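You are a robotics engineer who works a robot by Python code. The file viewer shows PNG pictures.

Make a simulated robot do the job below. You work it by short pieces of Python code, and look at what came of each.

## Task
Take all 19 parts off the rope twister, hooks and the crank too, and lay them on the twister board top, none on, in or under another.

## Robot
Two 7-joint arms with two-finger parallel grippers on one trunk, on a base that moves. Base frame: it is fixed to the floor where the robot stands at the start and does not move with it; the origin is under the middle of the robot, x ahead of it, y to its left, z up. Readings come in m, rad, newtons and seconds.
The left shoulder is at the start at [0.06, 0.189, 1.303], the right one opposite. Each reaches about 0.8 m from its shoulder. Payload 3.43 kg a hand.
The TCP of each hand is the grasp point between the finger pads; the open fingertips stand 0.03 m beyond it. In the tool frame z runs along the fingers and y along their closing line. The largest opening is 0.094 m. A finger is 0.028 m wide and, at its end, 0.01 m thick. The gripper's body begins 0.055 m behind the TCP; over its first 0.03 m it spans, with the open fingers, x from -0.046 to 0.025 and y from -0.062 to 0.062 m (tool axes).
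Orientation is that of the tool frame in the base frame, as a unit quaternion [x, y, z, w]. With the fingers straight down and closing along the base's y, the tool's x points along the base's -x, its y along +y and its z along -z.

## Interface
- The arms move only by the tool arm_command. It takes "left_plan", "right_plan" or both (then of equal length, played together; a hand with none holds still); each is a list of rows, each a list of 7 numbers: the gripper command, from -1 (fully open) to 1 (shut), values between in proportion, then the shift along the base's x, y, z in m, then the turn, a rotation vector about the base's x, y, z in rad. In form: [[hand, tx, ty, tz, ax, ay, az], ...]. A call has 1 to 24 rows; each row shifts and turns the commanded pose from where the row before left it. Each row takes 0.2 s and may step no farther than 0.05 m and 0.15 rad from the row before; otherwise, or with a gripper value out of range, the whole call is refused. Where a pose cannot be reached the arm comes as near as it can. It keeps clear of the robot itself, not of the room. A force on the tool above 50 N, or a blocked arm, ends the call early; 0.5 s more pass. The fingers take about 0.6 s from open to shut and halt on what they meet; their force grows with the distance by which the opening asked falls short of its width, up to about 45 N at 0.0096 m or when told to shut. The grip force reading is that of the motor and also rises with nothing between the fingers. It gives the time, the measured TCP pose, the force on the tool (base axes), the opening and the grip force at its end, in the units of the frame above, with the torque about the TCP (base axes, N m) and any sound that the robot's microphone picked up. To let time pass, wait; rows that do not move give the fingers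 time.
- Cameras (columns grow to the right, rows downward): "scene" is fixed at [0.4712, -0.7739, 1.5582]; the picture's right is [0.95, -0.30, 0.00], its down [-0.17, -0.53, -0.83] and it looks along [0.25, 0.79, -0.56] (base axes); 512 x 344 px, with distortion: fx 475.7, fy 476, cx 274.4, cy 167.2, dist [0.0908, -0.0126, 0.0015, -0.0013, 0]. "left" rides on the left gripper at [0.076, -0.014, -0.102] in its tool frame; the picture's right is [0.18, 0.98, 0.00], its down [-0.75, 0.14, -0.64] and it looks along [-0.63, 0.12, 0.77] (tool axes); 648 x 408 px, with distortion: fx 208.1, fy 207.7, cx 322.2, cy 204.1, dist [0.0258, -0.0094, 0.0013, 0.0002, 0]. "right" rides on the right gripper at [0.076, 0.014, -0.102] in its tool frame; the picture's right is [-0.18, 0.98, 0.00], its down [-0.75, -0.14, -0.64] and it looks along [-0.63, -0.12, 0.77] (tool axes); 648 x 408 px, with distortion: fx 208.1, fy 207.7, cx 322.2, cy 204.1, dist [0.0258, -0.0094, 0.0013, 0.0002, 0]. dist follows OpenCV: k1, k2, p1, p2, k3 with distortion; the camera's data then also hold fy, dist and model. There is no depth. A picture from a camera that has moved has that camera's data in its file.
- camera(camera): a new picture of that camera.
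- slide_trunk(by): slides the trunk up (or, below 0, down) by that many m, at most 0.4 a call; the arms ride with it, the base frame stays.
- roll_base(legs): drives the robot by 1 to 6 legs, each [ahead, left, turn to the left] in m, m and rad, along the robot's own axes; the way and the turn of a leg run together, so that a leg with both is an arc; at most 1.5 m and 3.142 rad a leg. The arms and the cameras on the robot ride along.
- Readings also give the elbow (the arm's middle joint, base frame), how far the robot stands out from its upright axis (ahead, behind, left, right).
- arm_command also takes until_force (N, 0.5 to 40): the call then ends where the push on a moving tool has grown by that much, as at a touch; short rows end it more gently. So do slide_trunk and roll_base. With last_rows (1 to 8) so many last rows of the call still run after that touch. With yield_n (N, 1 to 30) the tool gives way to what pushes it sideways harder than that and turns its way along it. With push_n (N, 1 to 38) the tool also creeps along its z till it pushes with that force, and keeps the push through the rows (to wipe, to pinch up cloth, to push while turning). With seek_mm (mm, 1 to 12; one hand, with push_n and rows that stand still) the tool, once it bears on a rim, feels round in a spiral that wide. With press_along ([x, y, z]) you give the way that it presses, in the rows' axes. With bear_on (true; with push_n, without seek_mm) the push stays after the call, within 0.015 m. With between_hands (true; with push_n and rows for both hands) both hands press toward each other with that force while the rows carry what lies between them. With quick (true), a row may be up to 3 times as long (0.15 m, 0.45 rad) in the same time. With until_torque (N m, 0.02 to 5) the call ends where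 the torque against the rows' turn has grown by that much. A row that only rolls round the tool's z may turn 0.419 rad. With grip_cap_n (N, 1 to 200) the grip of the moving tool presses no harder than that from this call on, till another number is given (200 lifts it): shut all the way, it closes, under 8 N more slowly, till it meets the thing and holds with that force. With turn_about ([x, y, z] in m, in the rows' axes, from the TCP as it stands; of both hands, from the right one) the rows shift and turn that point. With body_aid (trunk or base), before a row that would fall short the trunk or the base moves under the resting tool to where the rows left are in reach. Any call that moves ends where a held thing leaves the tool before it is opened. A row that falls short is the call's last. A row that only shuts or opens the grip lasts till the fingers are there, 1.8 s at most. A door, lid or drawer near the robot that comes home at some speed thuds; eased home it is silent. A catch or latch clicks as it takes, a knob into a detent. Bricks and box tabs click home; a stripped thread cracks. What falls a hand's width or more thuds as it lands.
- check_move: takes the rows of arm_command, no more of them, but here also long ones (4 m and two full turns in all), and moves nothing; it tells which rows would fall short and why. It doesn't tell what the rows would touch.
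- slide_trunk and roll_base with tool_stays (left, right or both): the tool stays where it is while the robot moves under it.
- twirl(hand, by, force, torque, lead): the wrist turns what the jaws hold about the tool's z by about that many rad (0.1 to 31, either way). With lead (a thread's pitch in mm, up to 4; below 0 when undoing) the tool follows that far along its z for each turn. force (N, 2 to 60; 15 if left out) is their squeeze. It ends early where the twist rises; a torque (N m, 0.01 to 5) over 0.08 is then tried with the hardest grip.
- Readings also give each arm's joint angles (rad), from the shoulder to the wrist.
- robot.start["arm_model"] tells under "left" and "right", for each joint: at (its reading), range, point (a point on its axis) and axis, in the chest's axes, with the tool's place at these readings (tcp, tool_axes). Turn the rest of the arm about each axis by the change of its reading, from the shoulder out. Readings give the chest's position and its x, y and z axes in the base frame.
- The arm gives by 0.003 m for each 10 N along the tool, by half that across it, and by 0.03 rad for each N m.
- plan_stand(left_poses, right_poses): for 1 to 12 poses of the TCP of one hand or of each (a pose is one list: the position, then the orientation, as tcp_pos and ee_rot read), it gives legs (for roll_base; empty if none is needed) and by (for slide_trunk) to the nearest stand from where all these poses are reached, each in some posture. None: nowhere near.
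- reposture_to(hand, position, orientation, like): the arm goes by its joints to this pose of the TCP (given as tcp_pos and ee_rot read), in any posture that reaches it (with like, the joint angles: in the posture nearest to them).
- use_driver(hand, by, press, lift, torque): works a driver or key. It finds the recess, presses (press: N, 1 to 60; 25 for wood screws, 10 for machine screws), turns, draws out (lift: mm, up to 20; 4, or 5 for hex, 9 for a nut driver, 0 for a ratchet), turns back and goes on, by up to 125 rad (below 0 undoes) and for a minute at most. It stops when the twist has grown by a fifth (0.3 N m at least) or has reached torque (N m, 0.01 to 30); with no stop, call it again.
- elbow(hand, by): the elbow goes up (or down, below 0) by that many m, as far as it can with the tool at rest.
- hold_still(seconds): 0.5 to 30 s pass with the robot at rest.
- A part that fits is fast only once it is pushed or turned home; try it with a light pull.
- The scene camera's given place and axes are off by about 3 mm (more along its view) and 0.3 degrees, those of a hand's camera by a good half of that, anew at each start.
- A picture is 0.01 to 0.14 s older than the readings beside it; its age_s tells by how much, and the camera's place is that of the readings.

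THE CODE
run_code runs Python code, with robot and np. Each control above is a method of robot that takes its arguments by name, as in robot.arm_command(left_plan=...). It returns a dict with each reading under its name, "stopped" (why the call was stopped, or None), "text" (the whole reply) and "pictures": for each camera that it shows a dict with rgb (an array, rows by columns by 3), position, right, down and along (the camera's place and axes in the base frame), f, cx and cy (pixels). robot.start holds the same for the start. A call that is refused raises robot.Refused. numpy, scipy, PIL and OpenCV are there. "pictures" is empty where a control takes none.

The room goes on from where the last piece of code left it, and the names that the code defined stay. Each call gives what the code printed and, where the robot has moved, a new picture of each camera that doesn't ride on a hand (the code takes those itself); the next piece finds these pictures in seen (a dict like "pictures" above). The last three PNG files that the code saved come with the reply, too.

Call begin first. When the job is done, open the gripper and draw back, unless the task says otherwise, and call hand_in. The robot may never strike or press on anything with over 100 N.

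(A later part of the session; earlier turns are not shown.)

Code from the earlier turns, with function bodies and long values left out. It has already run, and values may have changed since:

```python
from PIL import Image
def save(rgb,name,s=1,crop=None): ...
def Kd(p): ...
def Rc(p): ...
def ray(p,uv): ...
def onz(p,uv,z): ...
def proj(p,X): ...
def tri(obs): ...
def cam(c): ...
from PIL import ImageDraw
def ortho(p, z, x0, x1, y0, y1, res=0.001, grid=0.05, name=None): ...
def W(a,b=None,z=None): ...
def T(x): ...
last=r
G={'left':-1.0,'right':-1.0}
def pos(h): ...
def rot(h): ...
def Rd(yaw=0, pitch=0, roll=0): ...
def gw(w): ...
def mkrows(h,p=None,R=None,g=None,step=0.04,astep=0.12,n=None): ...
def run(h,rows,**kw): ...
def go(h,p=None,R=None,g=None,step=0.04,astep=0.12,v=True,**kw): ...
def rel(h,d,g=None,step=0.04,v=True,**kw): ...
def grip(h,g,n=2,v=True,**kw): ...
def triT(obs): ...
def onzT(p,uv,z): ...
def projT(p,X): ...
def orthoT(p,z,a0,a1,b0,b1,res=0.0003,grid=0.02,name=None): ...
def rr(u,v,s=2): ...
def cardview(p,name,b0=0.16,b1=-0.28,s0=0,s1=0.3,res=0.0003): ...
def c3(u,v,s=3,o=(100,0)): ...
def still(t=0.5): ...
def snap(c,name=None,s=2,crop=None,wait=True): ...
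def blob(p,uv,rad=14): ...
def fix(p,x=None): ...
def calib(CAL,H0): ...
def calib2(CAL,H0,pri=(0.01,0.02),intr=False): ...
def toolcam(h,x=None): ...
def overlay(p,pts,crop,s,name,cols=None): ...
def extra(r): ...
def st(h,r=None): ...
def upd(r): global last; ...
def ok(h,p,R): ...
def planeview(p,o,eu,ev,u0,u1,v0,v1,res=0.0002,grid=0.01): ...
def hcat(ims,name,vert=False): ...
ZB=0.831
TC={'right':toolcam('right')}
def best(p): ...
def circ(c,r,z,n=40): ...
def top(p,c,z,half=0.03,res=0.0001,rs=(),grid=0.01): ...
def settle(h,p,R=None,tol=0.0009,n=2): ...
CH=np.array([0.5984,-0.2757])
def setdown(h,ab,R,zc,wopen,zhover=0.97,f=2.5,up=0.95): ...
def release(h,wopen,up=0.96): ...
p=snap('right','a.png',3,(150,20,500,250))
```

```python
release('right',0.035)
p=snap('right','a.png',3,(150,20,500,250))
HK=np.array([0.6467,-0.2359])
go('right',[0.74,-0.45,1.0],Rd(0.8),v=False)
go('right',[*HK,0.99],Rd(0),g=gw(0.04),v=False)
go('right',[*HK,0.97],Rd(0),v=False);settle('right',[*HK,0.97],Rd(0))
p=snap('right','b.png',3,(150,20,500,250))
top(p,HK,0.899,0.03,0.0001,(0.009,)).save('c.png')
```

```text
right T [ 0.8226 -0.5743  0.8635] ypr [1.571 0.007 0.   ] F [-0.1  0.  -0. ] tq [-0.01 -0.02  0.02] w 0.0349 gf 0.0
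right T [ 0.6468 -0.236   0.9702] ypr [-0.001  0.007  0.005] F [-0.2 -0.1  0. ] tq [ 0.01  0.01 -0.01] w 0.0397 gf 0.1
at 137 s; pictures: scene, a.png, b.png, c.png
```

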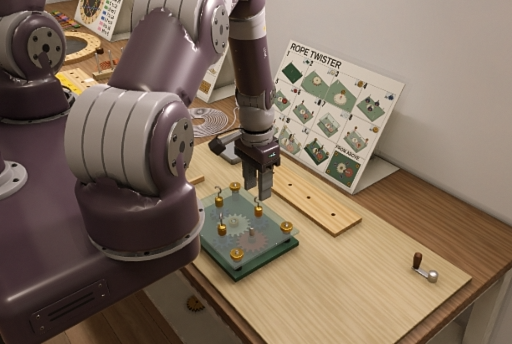

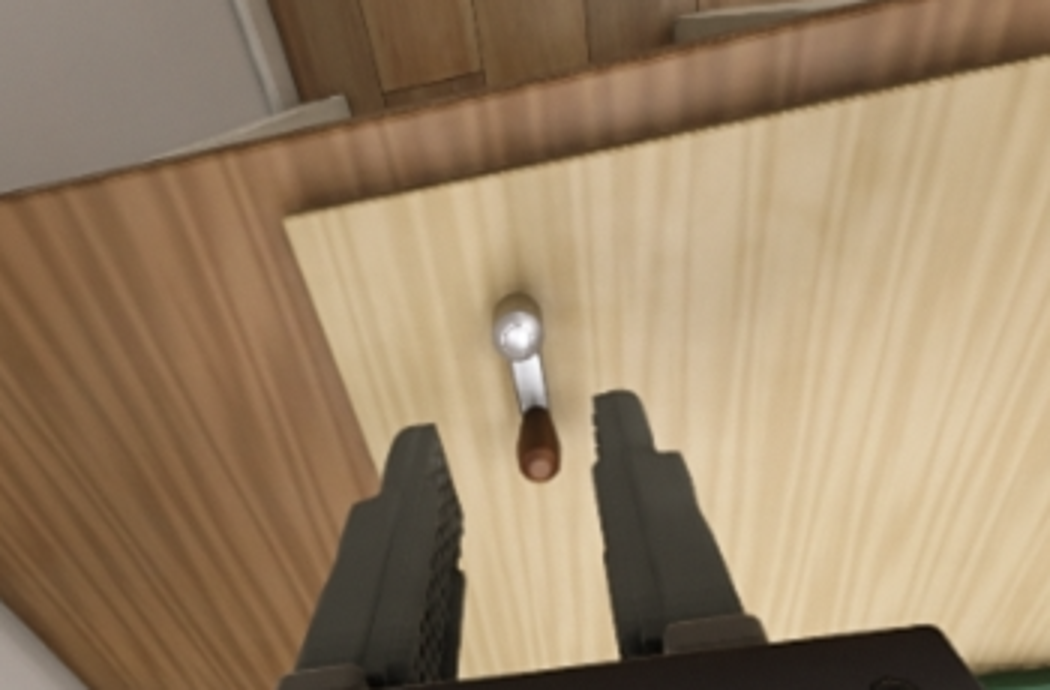

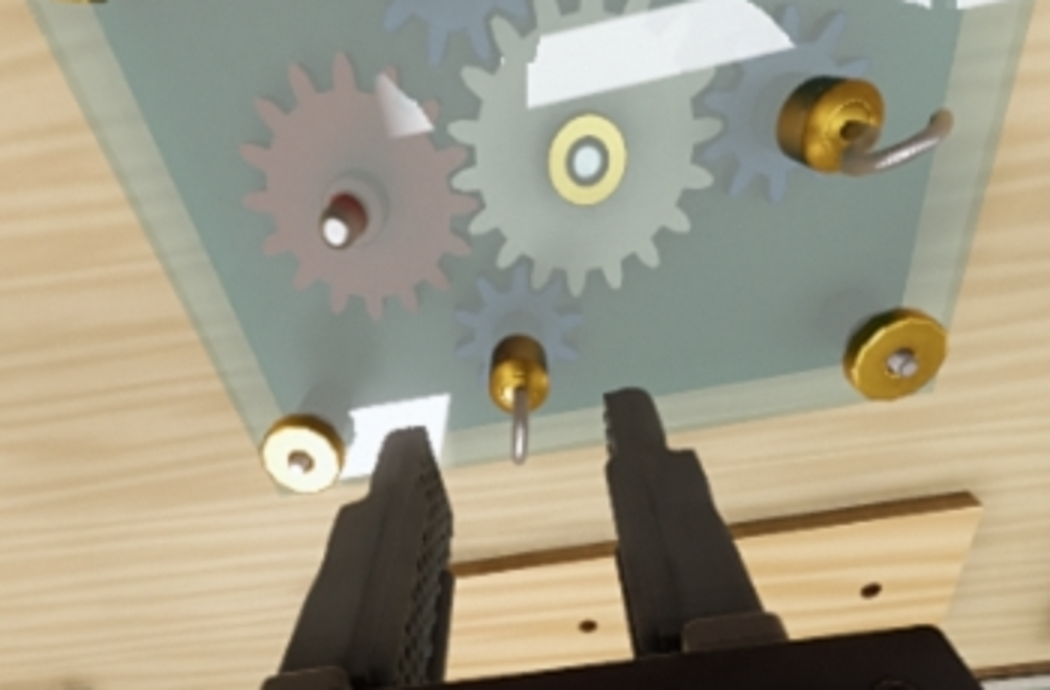

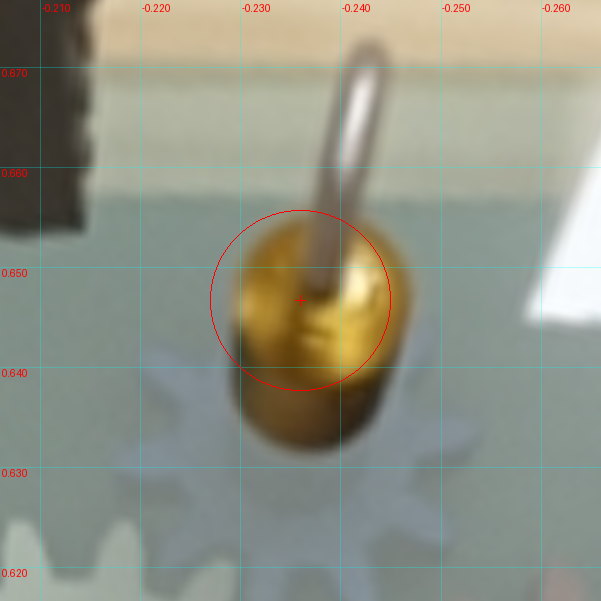

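```python
def viatool(p):
    h=p['hand'];t=TC[h];q=dict(p);q['position']=p['tp']+p['tr'].apply(t['position'])
    q['right'],q['down'],q['along']=p['tr'].apply(Rc(t));return fix(q)
def top(p,c,z,half=0.03,res=0.0001,rs=(),grid=0.01,mode=viatool):
    I=orthoT(mode(p),z,c[0]-half,c[0]+half,c[1]-half,c[1]+half,res,grid);D=ImageDraw.Draw(I)
    m=half/res
    for r in rs: D.ellipse([m-r/res,m-r/res,m+r/res,m+r/res],outline=(255,0,0))
    D.line([m-5,m,m+5,m],fill=(255,0,0));D.line([m,m-5,m,m+5],fill=(255,0,0))
    return I
t0=top(p,HK,0.899,0.02,0.0001,(0.009,))
HK=np.array([0.6465,-0.2372])
go('right',[*HK,0.911],Rd(0),step=0.005,until_force=5);still();st('right')
p=snap('right');t1=top(p,T(pos('right')),0.899,0.02,0.0001,(0.009,))
hcat([t0,t1],'c.png')
grip('right',1,n=6,grip_cap_n=30);still();st('right')
r=rel('right',[0,0,0.008],step=0.001,until_force=14);still();st('right')
p=snap('right','a.png',3,(150,20,500,250))
```

```text
right T [ 0.6454 -0.236   0.9129] ypr [-0.004 -0.004  0.001] F [-0.2  0.9 -0.1] tq [ 0.01 -0.02  0.01] w 0.0397 gf 0.1
right T [ 0.6454 -0.2359  0.9133] ypr [-0.004 -0.004 -0.001] F [ 0.5 -0.4  0.3] tq [0.   0.01 0.01] w 0.0397 gf 0.0
right T [ 0.6465 -0.2362  0.9115] ypr [ 0.004 -0.004  0.003] F [-0.1 -0.3 -0. ] tq [0.02 0.02 0.03] w 0.0168 gf 26.3
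right T [ 0.6465 -0.2362  0.9115] ypr [ 0.004 -0.004  0.001] F [ 0.  -0.3  0.2] tq [ 0.02  0.04 -0.05] w 0.0168 gf 26.2
  >> heard: pop
right T [ 0.6464 -0.2358  0.919 ] ypr [ 0.004 -0.004  0.001] F [ 1.1 -0.3 -0.6] tq [-0.02 -0.02  0.04] w 0.0168 gf 26.2
right T [ 0.6464 -0.2358  0.9188] ypr [ 0.004 -0.004  0.001] F [-0.2 -0.  -0.5] tq [-0.02 -0.    0.01] w 0.0168 gf 25.9
at 147 s; pictures: scene, c.png, a.png
```

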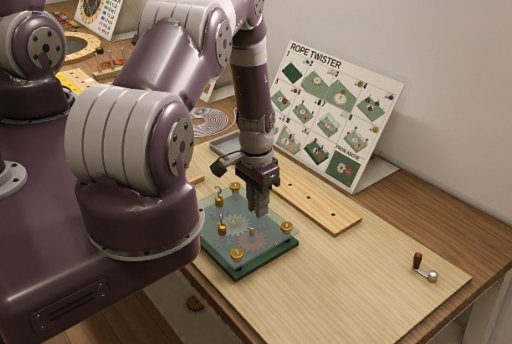

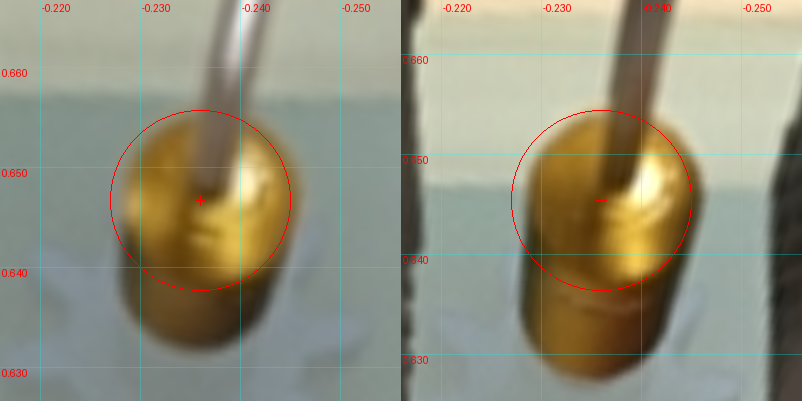

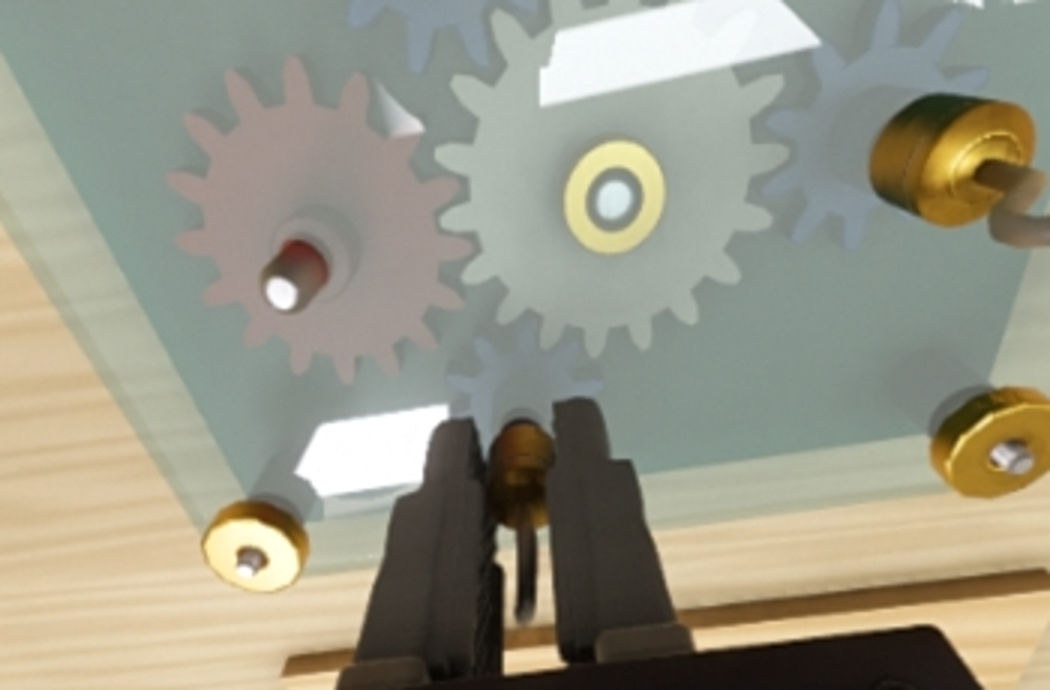

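```python
def liftout(h,d=0.025,up=0.99,f=5):
    r=rel(h,[0,0,d],step=0.004,until_force=f)
    if r['stopped']: return False
    q=T(pos(h));go(h,[q[0],q[1],up],v=False);return True
if liftout('right'):
    setdown('right',(0.825,-0.475),Rd(0),0.865,0.035,zhover=0.98)
    release('right',0.035,up=0.98)
    p=snap('right','a.png',3,(150,20,500,250))
```

```text
right T [ 0.6472 -0.236   0.944 ] ypr [ 0.004 -0.004  0.003] F [ 0.3 -0.5  0.4] tq [-0.   -0.03  0.01] w 0.0168 gf 26.6
right T [ 0.8244 -0.4746  0.8726] ypr [-0.004 -0.004  0.001] F [ 0.2 -0.2 -0.4] tq [-0.02  0.01  0.01] w 0.0168 gf 25.9
  >> stopped in row 10 (right hand): the force on the tool changed by as much as was asked; the commanded pose now lies on the row's line, as far along as the tool got
right T [ 0.8279 -0.4734  0.8647] ypr [-0.004 -0.004  0.001] F [0.4 0.1 0.3] tq [-0.02 -0.02 -0.02] w 0.0168 gf 26.3
right T [ 0.8279 -0.4734  0.8647] ypr [-0.004 -0.004  0.001] F [0.1 0.1 0.8] tq [ 0.02 -0.03  0.01] w 0.0168 gf 26.2
right T [ 0.8278 -0.4737  0.8644] ypr [-0.004 -0.007  0.003] F [ 0.2  0.1 -0.1] tq [-0.   -0.01  0.02] w 0.0345 gf 0.1
at 162 s; pictures: scene, a.png
```

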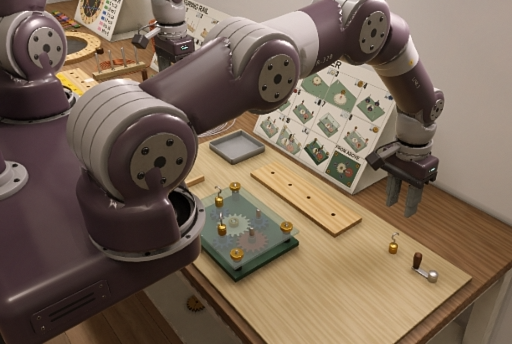

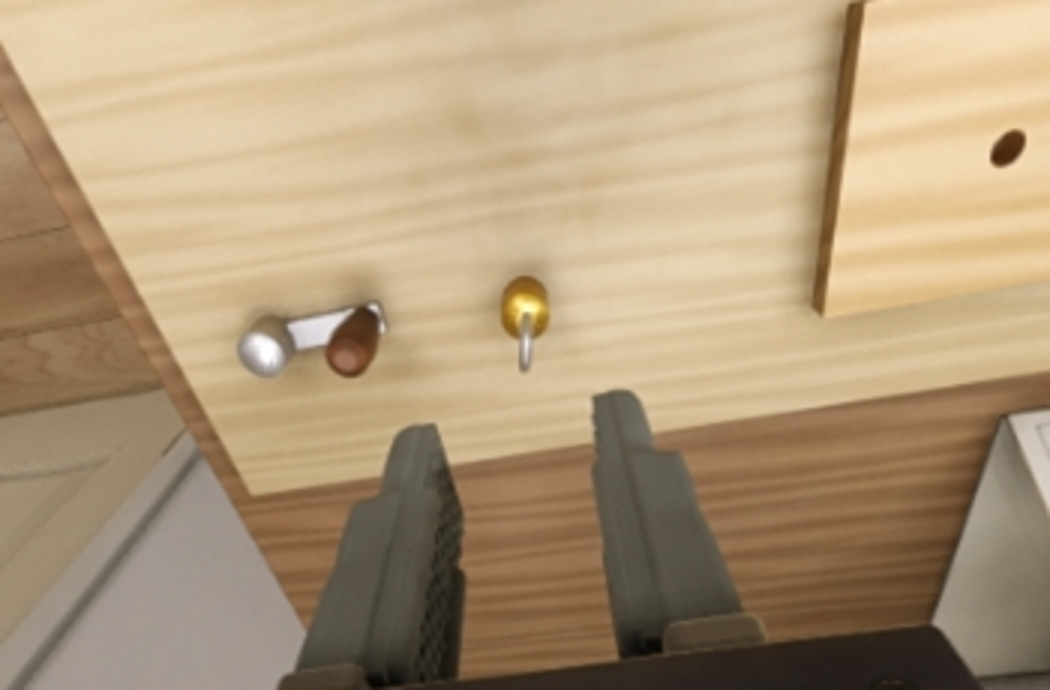

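```python
def hover(h,c,R,zh,w,ztop,rs,name='c.png',half=0.025,zup=0.99):
    q=T(pos(h))
    if q[2]<zup-0.015: go(h,[q[0],q[1],zup],v=False)
    go(h,[*c,zup],R,g=gw(w),v=False)
    go(h,[*c,zh],R,v=False,step=0.02);settle(h,[*c,zh],R)
    p=snap(h);I=top(p,c,ztop,half,0.0001,rs)
    hcat([Image.fromarray(p['rgb']).crop((170,20,480,250)).resize((775,575),Image.BICUBIC),I],name)
    return p
HK=np.array([0.5513,-0.2365])
p=hover('right',HK,Rd(0),0.968,0.04,0.899,(0.009,))
```

```text
right T [ 0.5497 -0.2372  0.969 ] ypr [-0.001 -0.002  0.   ] F [ 0.  -0.1  0.4] tq [-0.01 -0.02 -0.02] w 0.0398 gf 0.1
at 168 s; pictures: scene, c.png
```

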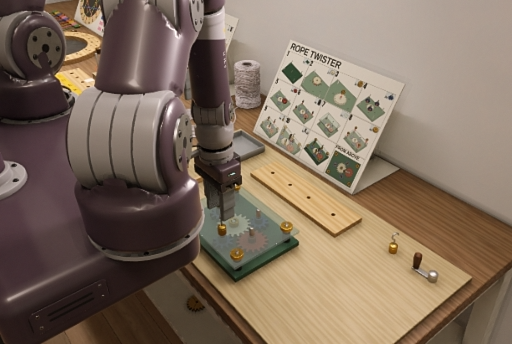

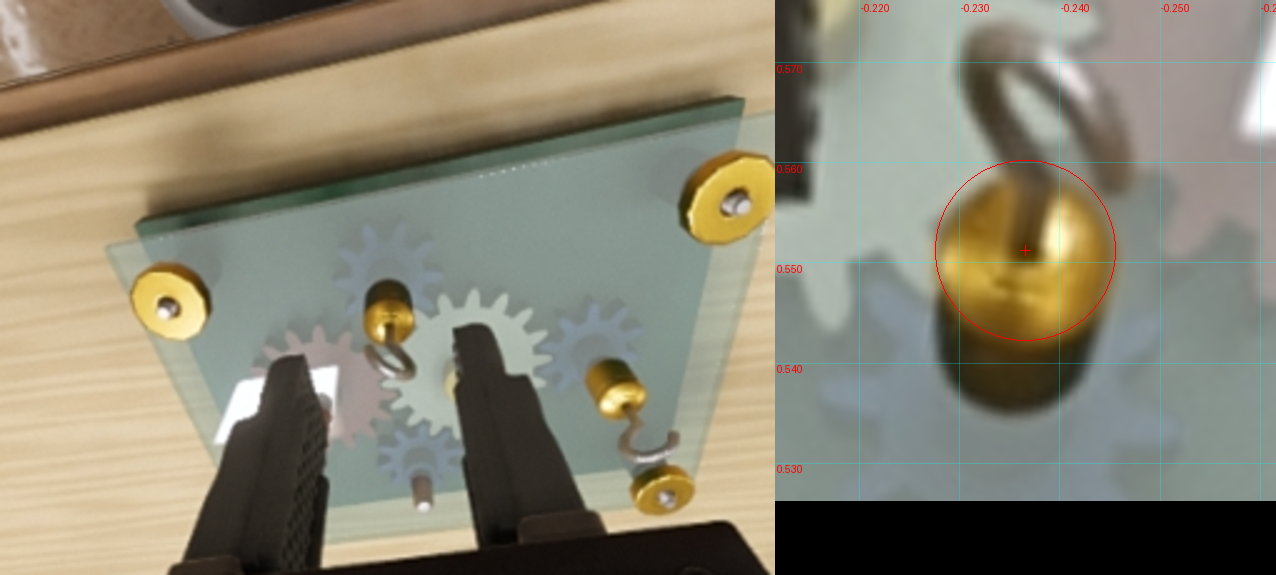

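```python
def pullsnap(h,c,R,zg,cap=30,fmax=14,d=0.008):
    r=go(h,[*c,zg],R,step=0.005,until_force=5,v=False)
    if r['stopped']: st(h);return False
    settle(h,[*c,zg],R,n=1)
    grip(h,1,n=6,grip_cap_n=cap,v=False);still();st(h)
    r=rel(h,[0,0,d],step=0.001,until_force=fmax,v=False);still();st(h)
    return not r['stopped']
HK=np.array([0.5508,-0.2366])
if pullsnap('right',HK,Rd(0),0.911) and liftout('right'):
    snap('right','b.png',2,(150,20,500,250))
    setdown('right',(0.825,-0.415),Rd(0),0.865,0.035,zhover=0.99)
    release('right',0.033,up=0.98)
p=snap('right','a.png',2,(150,20,500,250))
```

```text
right T [ 0.55   -0.2371  0.9112] ypr [-0.001 -0.002  0.   ] F [ 0.1 -0.1 -0.2] tq [0. 0. 0.] w 0.0398 gf 0.0
right T [ 0.5501 -0.2371  0.9113] ypr [-0.001  0.004 -0.003] F [0.9 2.2 2.5] tq [ 0.08 -0.04  0.  ] w 0.0172 gf 26.1
  >> heard: pop
right T [ 0.551  -0.2364  0.9195] ypr [-0.001  0.002 -0.   ] F [ 0.1  0.2 -0.2] tq [0.02 0.   0.  ] w 0.0172 gf 26.8
right T [ 0.5508 -0.2342  0.9426] ypr [-0.001  0.004 -0.003] F [ 0.3 -0.8  0.2] tq [0.01 0.01 0.01] w 0.0172 gf 26.2
right T [ 0.8261 -0.4137  0.8735] ypr [-0.001  0.002 -0.   ] F [ 0.3 -0.1 -0.3] tq [-0.    0.02  0.  ] w 0.0172 gf 26.7
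  >> stopped in row 13 (right hand): the force on the tool changed by as much as was asked; the commanded pose now lies on the row's line, as far along as the tool got
right T [ 0.8272 -0.4163  0.8625] ypr [-0.001  0.002 -0.   ] F [1.1 0.4 0.3] tq [-0.01  0.03  0.01] w 0.0172 gf 26.0
right T [ 0.8272 -0.4163  0.8625] ypr [-0.001  0.002 -0.   ] F [0.2 0.2 0.3] tq [-0.04 -0.02  0.02] w 0.0172 gf 25.8
right T [ 0.8256 -0.4164  0.8632] ypr [ 0.004 -0.004  0.009] F [ 0.3 -0.   0.2] tq [0.03 0.04 0.02] w 0.0329 gf 0.0
at 194 s; pictures: scene, b.png, a.png
```

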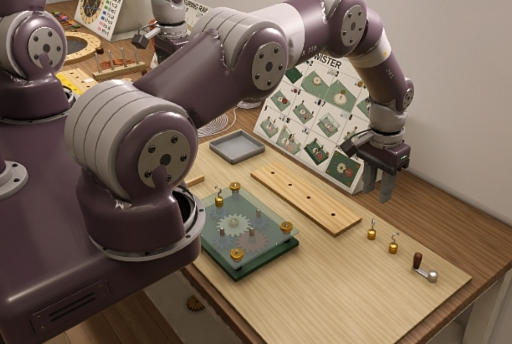

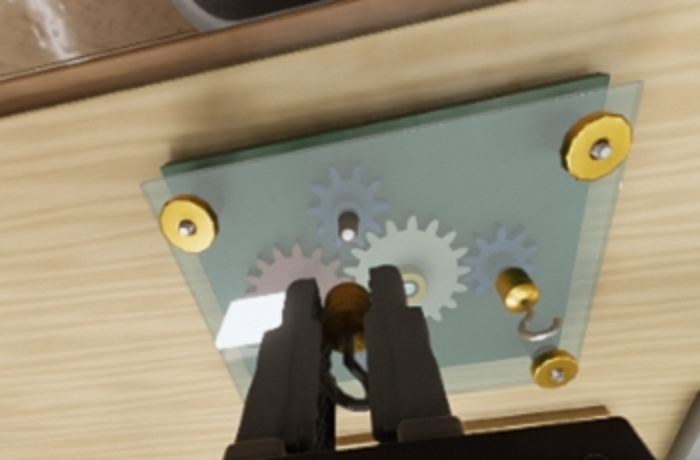

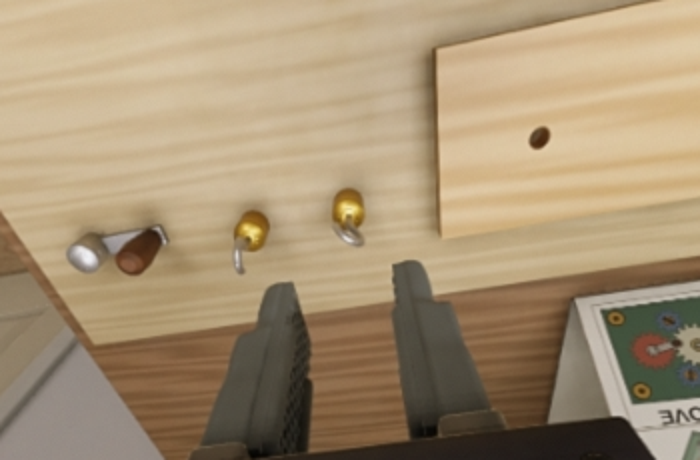

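```python
HK=np.array([0.6008,-0.1528])
p=hover('right',HK,Rd(1.3),0.968,0.04,0.899,(0.009,))
```

```text
right T [ 0.6007 -0.1525  0.9678] ypr [ 1.296 -0.003 -0.003] F [ 0.5 -0.  -0.4] tq [-0.05  0.05  0.01] w 0.04 gf 0.1
at 201 s; pictures: scene, c.png
```

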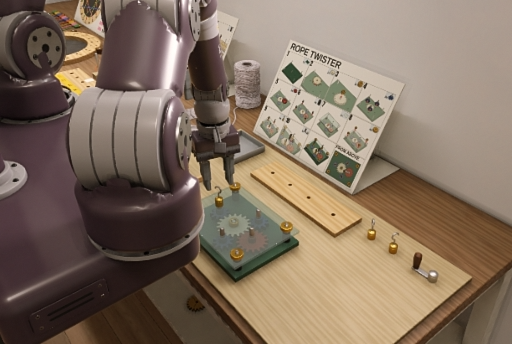

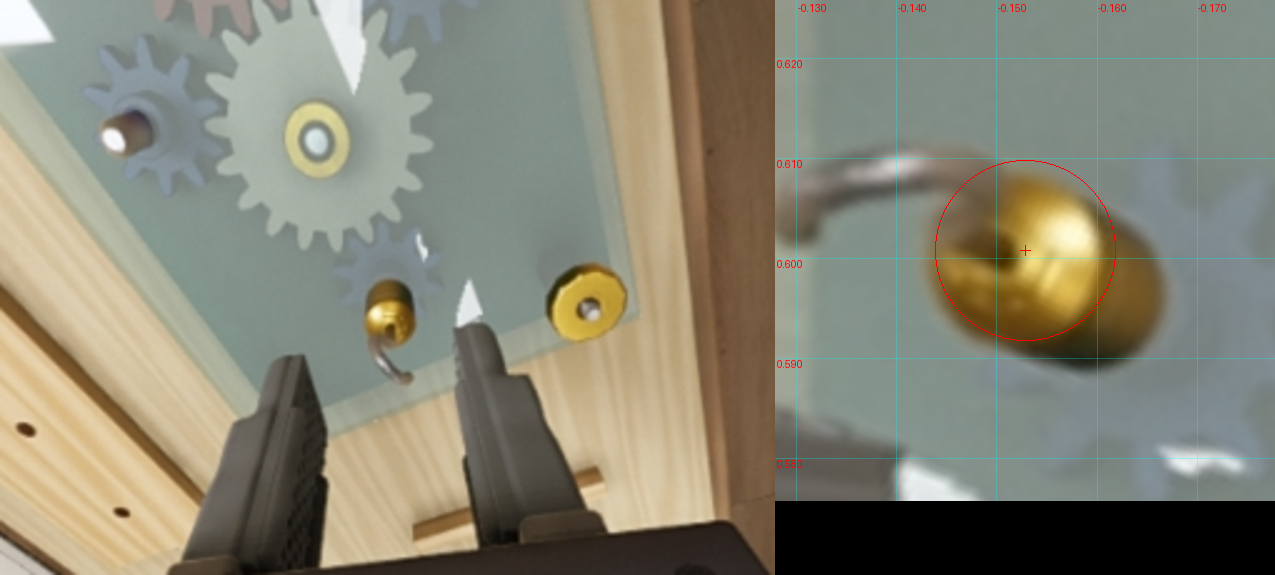

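```python
HK=np.array([0.6003,-0.152])
if pullsnap('right',HK,Rd(1.3),0.911) and liftout('right'):
    snap('right','b.png',2,(150,20,500,250))
    setdown('right',(0.765,-0.58),Rd(0),0.865,0.035,zhover=0.99)
    release('right',0.033,up=0.98)
p=snap('right','a.png',2,(150,20,500,250))
```

```text
right T [ 0.5996 -0.1523  0.9105] ypr [1.306 0.    0.003] F [0.4 0.1 0.1] tq [-0.04  0.01  0.  ] w 0.04 gf 0.1
right T [ 0.5998 -0.1525  0.9108] ypr [1.299 0.002 0.004] F [-0.7 -0.1 -0.2] tq [-0.    0.08 -0.05] w 0.0169 gf 27.0
  >> heard: pop
right T [ 0.6007 -0.1525  0.9185] ypr [1.299 0.002 0.004] F [-0.1  0.1 -0.3] tq [ 0.03 -0.01 -0.02] w 0.0169 gf 26.3
right T [ 0.6016 -0.1525  0.9456] ypr [1.299 0.002 0.004] F [ 0.4 -0.2 -0.5] tq [-0.01  0.03 -0.01] w 0.0169 gf 26.7
right T [ 0.7642 -0.5813  0.8719] ypr [-0.006 -0.002  0.   ] F [ 0.2 -0.4 -0.4] tq [ 0.01 -0.01  0.02] w 0.0169 gf 26.6
  >> stopped in row 12 (right hand): the force on the tool changed by as much as was asked; the commanded pose now lies on the row's line, as far along as the tool got
right T [ 0.7639 -0.5807  0.8618] ypr [-0.006 -0.002  0.   ] F [-0.6 -0.5  0.1] tq [ 0.03 -0.    0.  ] w 0.0169 gf 26.9
right T [ 0.7639 -0.5808  0.8618] ypr [-0.006 -0.002  0.   ] F [0.  0.3 0.1] tq [ 0.01  0.02 -0.02] w 0.0169 gf 26.0
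right T [ 0.7641 -0.5805  0.862 ] ypr [-0.006 -0.001  0.006] F [ 0.1  0.3 -0.3] tq [ 0.    0.01 -0.02] w 0.0332 gf 0.1
at 228 s; pictures: scene, b.png, a.png
```

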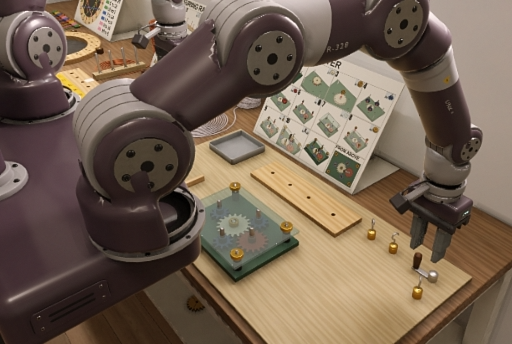

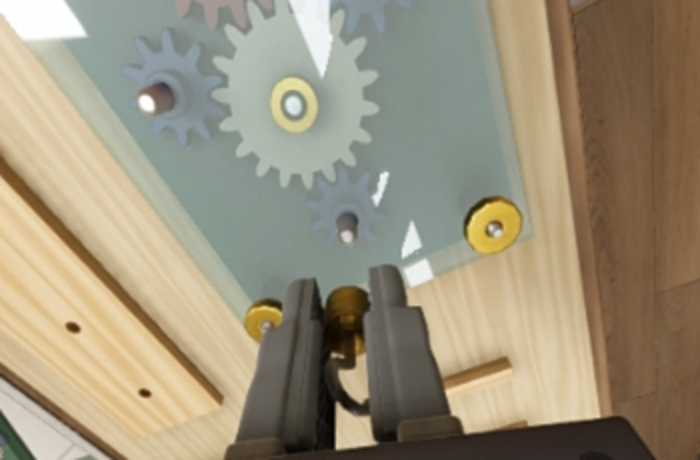

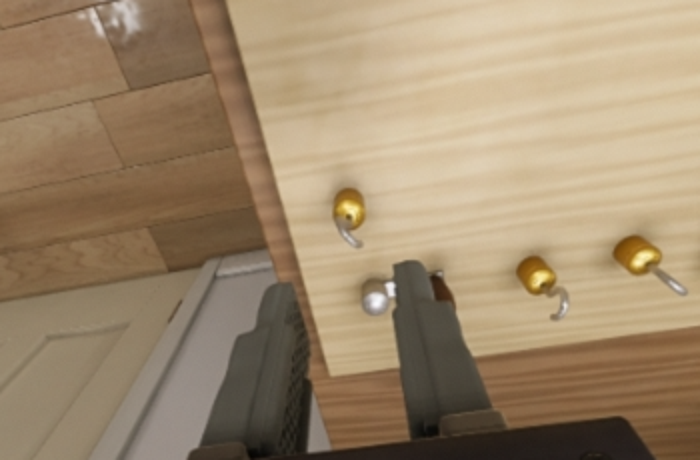

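```python
go('left',[0.60,0.14,1.10],Rd(0),v=False)
NT={'fr':np.array([0.6635,-0.3138]),'nr':np.array([0.534,-0.312]),'fl':np.array([0.6656,-0.124]),'nl':np.array([0.536,-0.1225])}
p=hover('right',NT['fr'],Rd(0),0.935,0.045,0.888,(0.003,0.014))
```

```text
right T [ 0.6626 -0.3146  0.9356] ypr [ 0.002  0.002 -0.002] F [ 0.4 -0.   0.1] tq [ 0.02 -0.02 -0.01] w 0.0455 gf 0.0
at 235 s; pictures: scene, c.png
```

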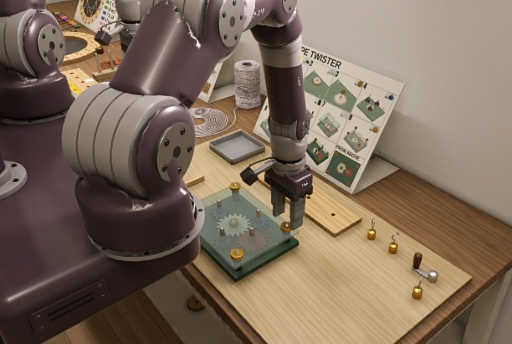

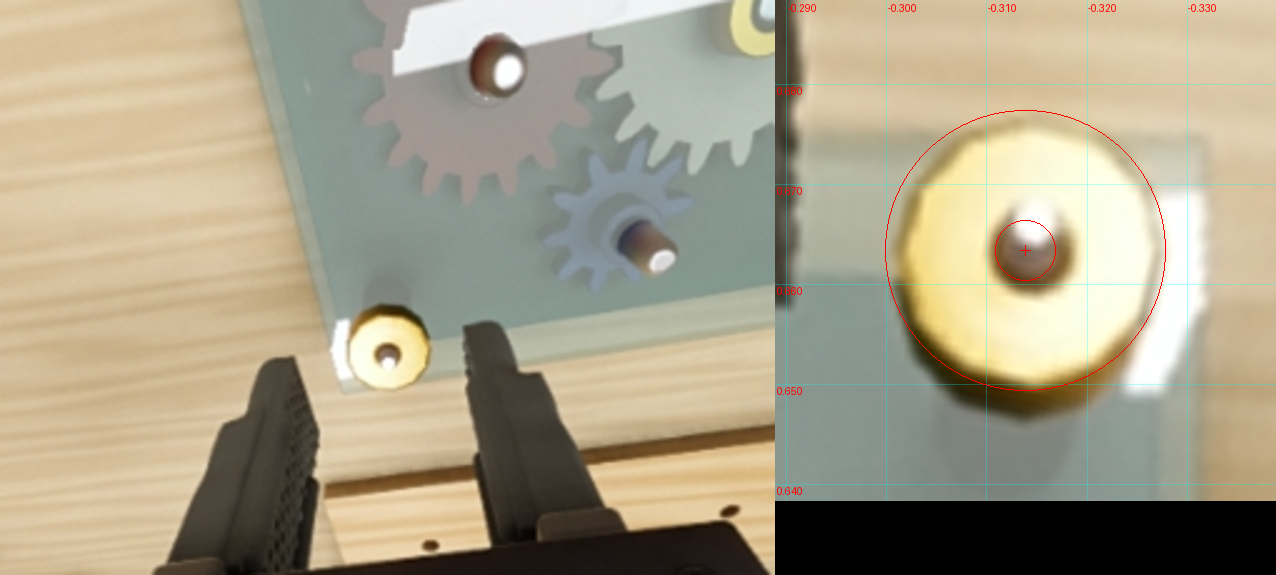

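```python
NT['fr']=np.array([0.6631,-0.3143])
c=NT['fr']
r=go('right',[*c,0.909],Rd(0),g=gw(0.036),step=0.004,until_force=5,v=False);settle('right',[*c,0.909],Rd(0),tol=0.0007)
p=snap('right');I0=top(p,T(pos('right')),0.888,0.025,0.0001,(0.003,0.013))
r=upd(robot.twirl(hand='right',by=-6.28,force=20,lead=-1.0));print(r['text'])
still();st('right')
p=snap('right','a.png',3,(150,20,500,250));I1=top(p,T(pos('right')),0.889,0.025,0.0001,(0.003,0.013))
hcat([I0,I1],'c.png')
```

```text
>> stopped in row 7 (right hand): the force on the tool changed by as much as was asked; the commanded pose now lies on the row's line, as far along as the tool got
right T [ 0.6628 -0.3145  0.9083] ypr [0.002 0.    0.002] F [ 0.1  0.1 -0.2] tq [-0.01  0.    0.02] w 0.0366 gf 0.1
time: 273.2
left_tcp_pos: [0.5023, 0.3574, 1.1008]
left_ee_rot: [-0.193, 0.981, -0.001, -0.002]
left_ft_force: [0.3, 1.0, -0.1]
left_mean force: [0.28, -0.14, 0.06]
left_wrist_torque: [-0.01, 0.01, -0.02]
left_grip_width: 0.0938
left_grasp_force: 0.1
left_joint angles: [0.681, 0.363, 0.579, 1.658, 0.0, 0.546, -0.677]
left_elbow: [0.4181, 0.2064, 1.5177]
right_tcp_pos: [0.7325, -0.0402, 0.9098]
right_ee_rot: [-0.192, 0.981, 0.0, -0.001]
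right_ft_force: [0.6, 0.2, -0.5]
right_mean force: [-0.3, -0.26, -0.05]
right_wrist_torque: [0.04, 0.0, 0.01]
right_grip_width: 0.041
right_grasp_force: 0.1
right_joint angles: [-0.417, 0.963, 0.552, 1.386, 0.005, 0.239, 0.41]
right_elbow: [0.6622, -0.1131, 1.3703]
trunk travel left (down, up): [-0.878, 0.112]
robot x, y, heading: [0.3324, -0.1695, 0.387]
stands out: [0.468, 0.235, 0.488, 0.274]
chest position: [0.3358, -0.1668, 1.305]
chest axes: [[0.9273, 0.3742, -0.0017], [-0.3742, 0.9273, -0.0013], [0.0011, 0.0018, 1.0]]
fingers rolled: -6.283
strokes: 4
right T [ 0.6628 -0.3143  0.9098] ypr [-0.001  0.     0.002] F [ 0.3 -0.4 -0.1] tq [ 0.01 -0.02  0.  ] w 0.041 gf 0.0
at 274 s; pictures: scene, a.png, c.png
```

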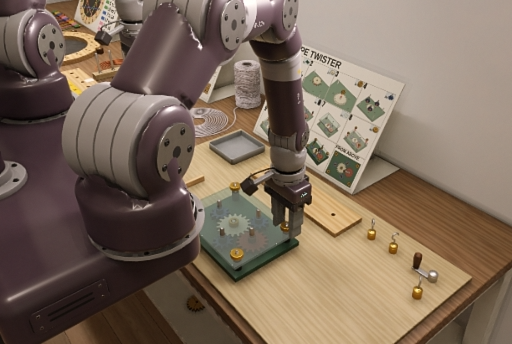

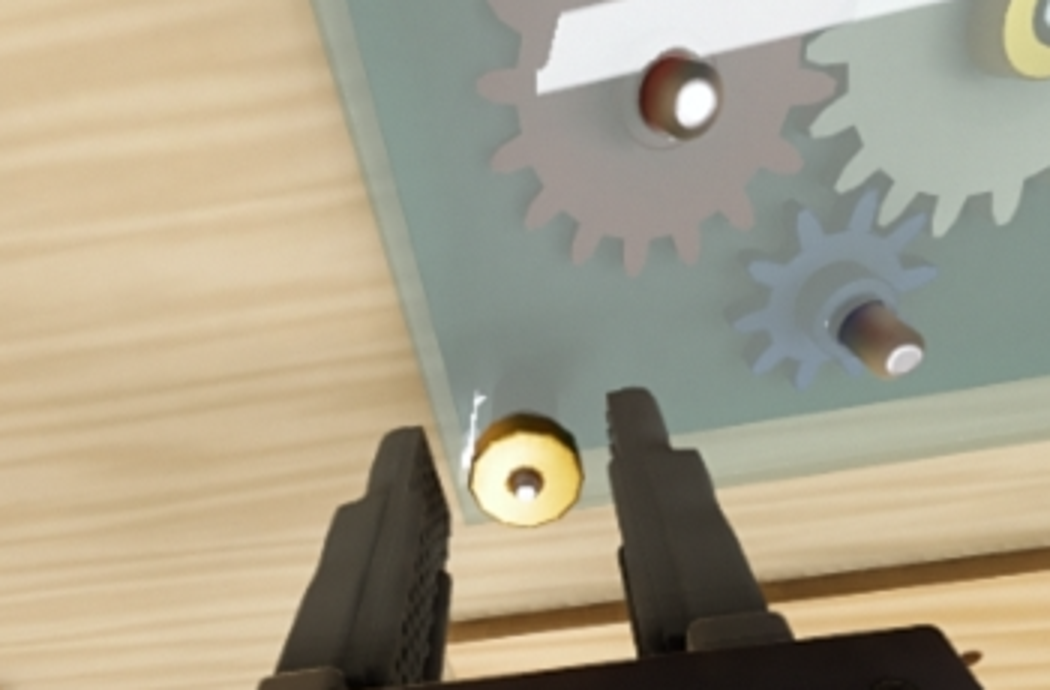

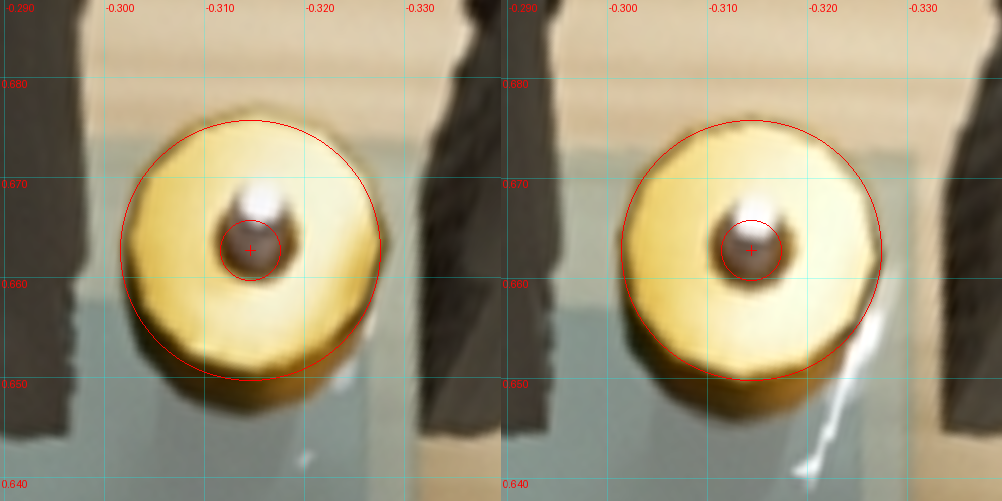

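```python
import time
t0=time.time()
def tw(h,by,lead,force=20,**k):
    r=upd(robot.twirl(hand=h,by=by,force=force,lead=lead,**k));extra(r);print('stopped:',r['stopped']);still();st(h);return r
r=tw('right',-18.85,-1.25)
print(time.time()-t0,last['time'])
p=snap('right','a.png',3,(150,20,500,250));I1=top(p,T(pos('right')),0.888+4*0.00125,0.025,0.0001,(0.003,0.013))
hcat([I0,I1],'c.png')
```

```text
  >> fingers rolled: -18.675 | strokes: 7
stopped: None
right T [ 0.6637 -0.3131  0.9141] ypr [ 2.964  0.007 -0.009] F [ 0.2  0.1 -0.2] tq [ 0.01 -0.01 -0.03] w 0.0409 gf 0.1
150.35308265686035 346.2
at 347 s; pictures: scene, a.png, c.png
```

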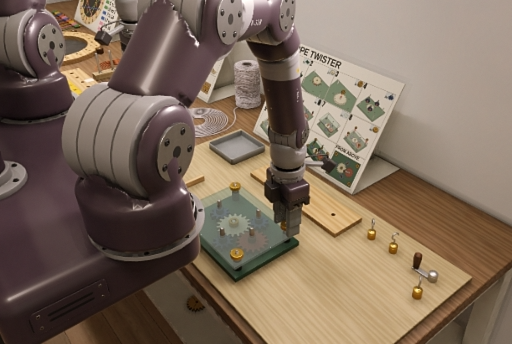

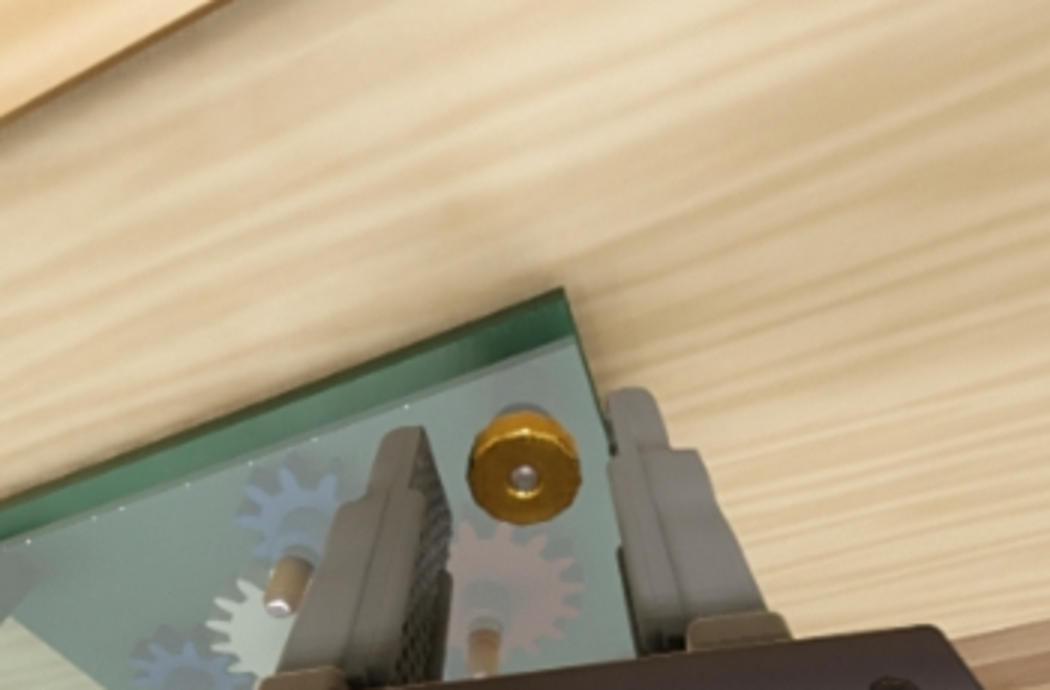

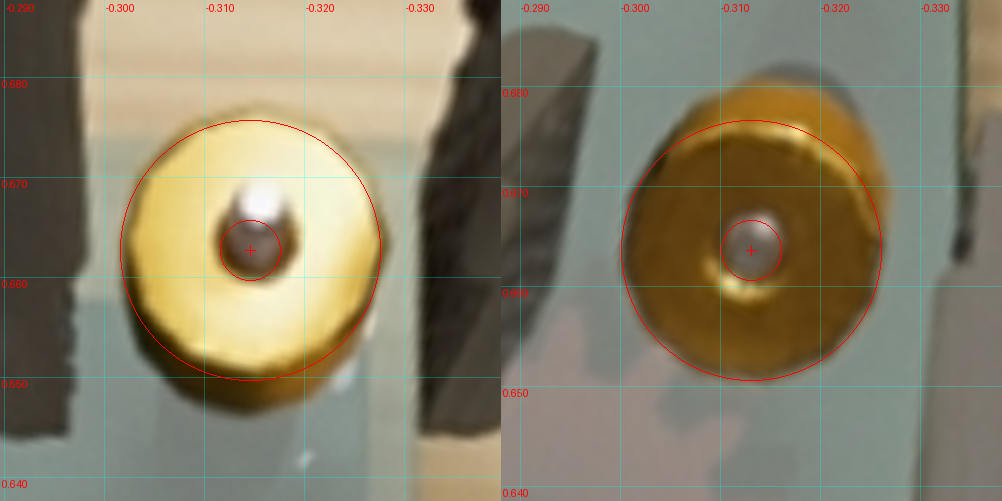

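```python
r=tw('right',-25,-1.5)
p=snap('right','a.png',3,(150,20,500,250));I1=top(p,T(pos('right')),T(pos('right'))[2]-0.02,0.025,0.0001,(0.003,0.013))
hcat([I0,I1],'c.png')
```

```text
>> fingers rolled: -3.142 | strokes: 2 | stopped: it has come off its thread and is still held
stopped: it has come off its thread and is still held
right T [ 0.6637 -0.3128  0.9185] ypr [ 2.968  0.009 -0.011] F [ 0.2  0.4 -0.4] tq [-0.04  0.01  0.01] w 0.0256 gf 25.8
at 364 s; pictures: scene, a.png, c.png
```

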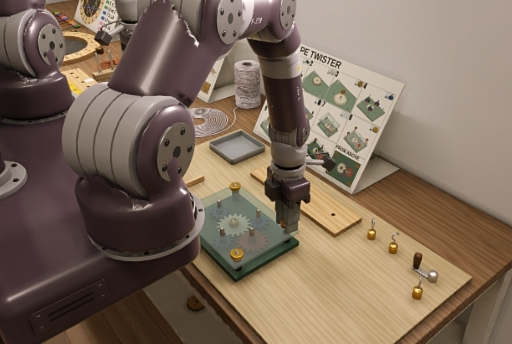

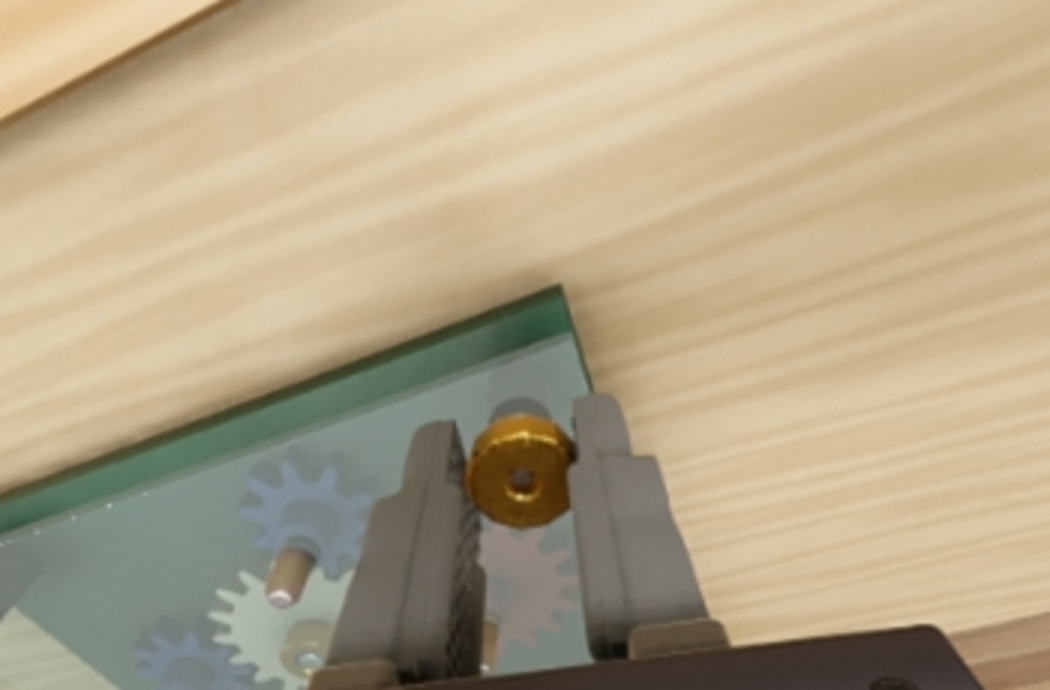

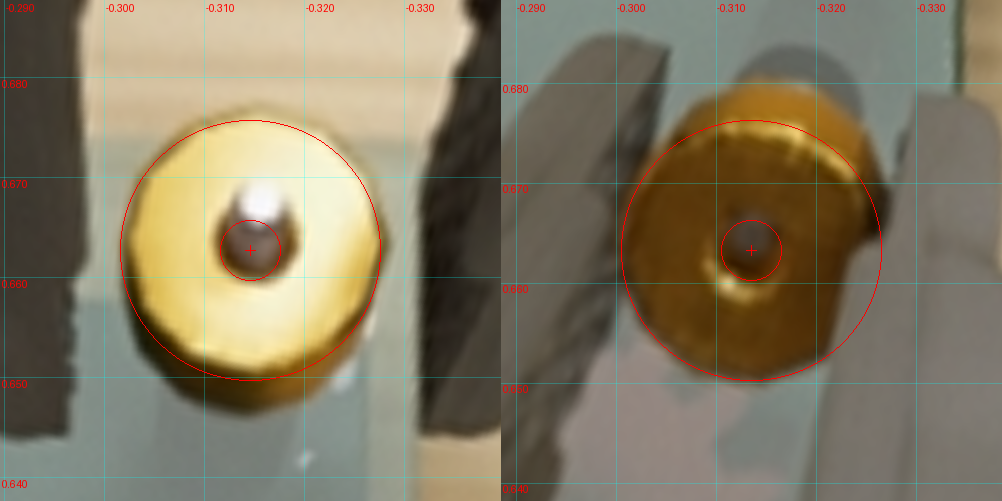

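```python
r=rel('right',[0,0,0.016],step=0.002,until_force=5);still();st('right')
p=snap('right','a.png',3,(150,20,500,250))
```

```text
right T [ 0.6636 -0.3146  0.9353] ypr [ 2.968  0.009 -0.011] F [ 0.3 -0.4 -0.6] tq [-0.02 -0.    0.  ] w 0.0357 gf 0.1
right T [ 0.6639 -0.3144  0.9354] ypr [ 2.968  0.011 -0.013] F [-0.2 -0.   0.2] tq [-0.01  0.02  0.01] w 0.0357 gf 0.1
at 367 s; pictures: scene, a.png
```

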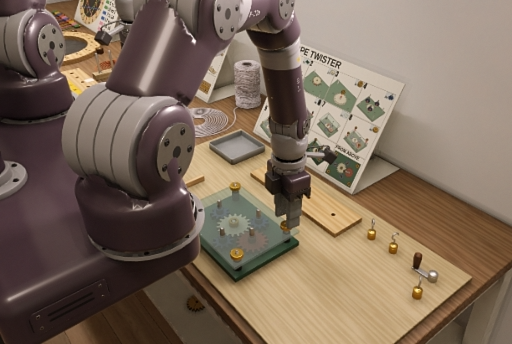

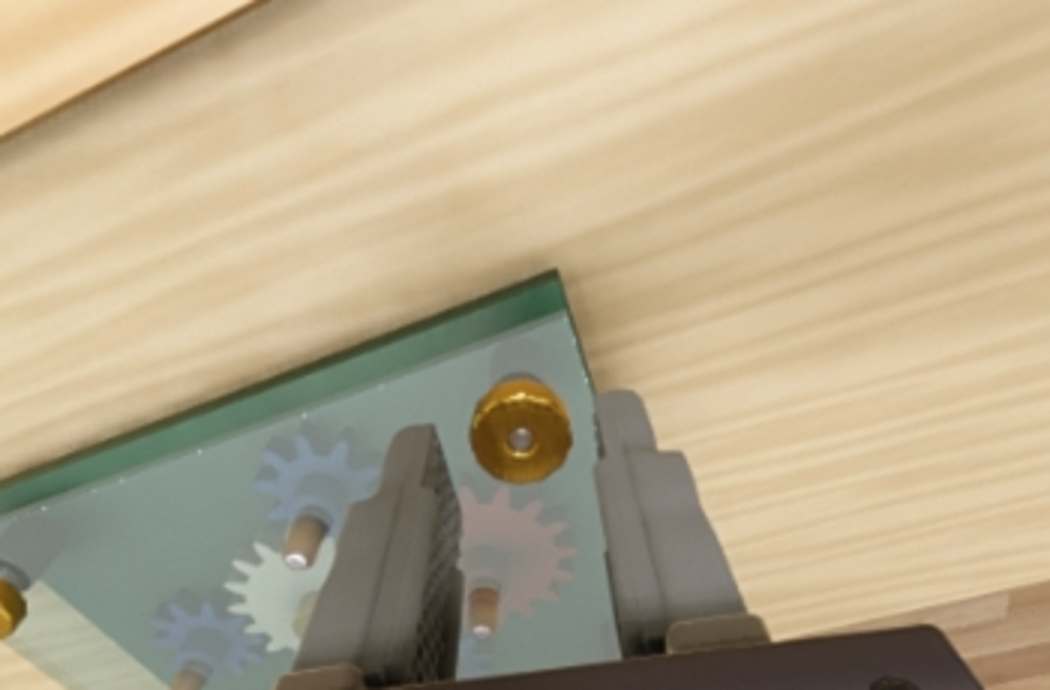

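```python
def tw(h,by,lead,force=20,**k):
    r=upd(robot.twirl(hand=h,by=by,force=force,lead=lead,**k));extra(r)
    G[h]=1.0 if r[h+'_grasp_force']>3 else gw(r[h+'_grip_width'])
    still();st(h);print('G',G[h]);return r
c=np.array([0.6635,-0.3138]);R=Rd(2.968)
go('right',[*c,0.9145],R,step=0.004,until_force=5,v=False);settle('right',[*c,0.9145],R,n=1)
grip('right',1,n=6,grip_cap_n=25,v=False);still();st('right')
r=rel('right',[0,0,0.016],step=0.002,until_force=5);still();st('right')
p=snap('right','a.png',3,(150,20,500,250))
```

```text
right T [ 0.6629 -0.3119  0.9147] ypr [ 2.966 -0.004  0.002] F [0.1 0.4 0. ] tq [ 0.01  0.01 -0.02] w 0.0357 gf 0.0
right T [ 0.6639 -0.3131  0.9137] ypr [ 2.968  0.002 -0.   ] F [-0.8 -2.8  0.2] tq [-0.07  0.04 -0.03] w 0.0258 gf 22.2
right T [ 0.6652 -0.3113  0.9291] ypr [2.97  0.    0.002] F [ 0.9  0.2 -0.4] tq [-0.01  0.    0.03] w 0.0258 gf 22.4
right T [ 0.6651 -0.3116  0.929 ] ypr [2.968 0.    0.002] F [ 0.   0.2 -0.4] tq [0.02 0.   0.01] w 0.0258 gf 21.4
at 375 s; pictures: scene, a.png
```

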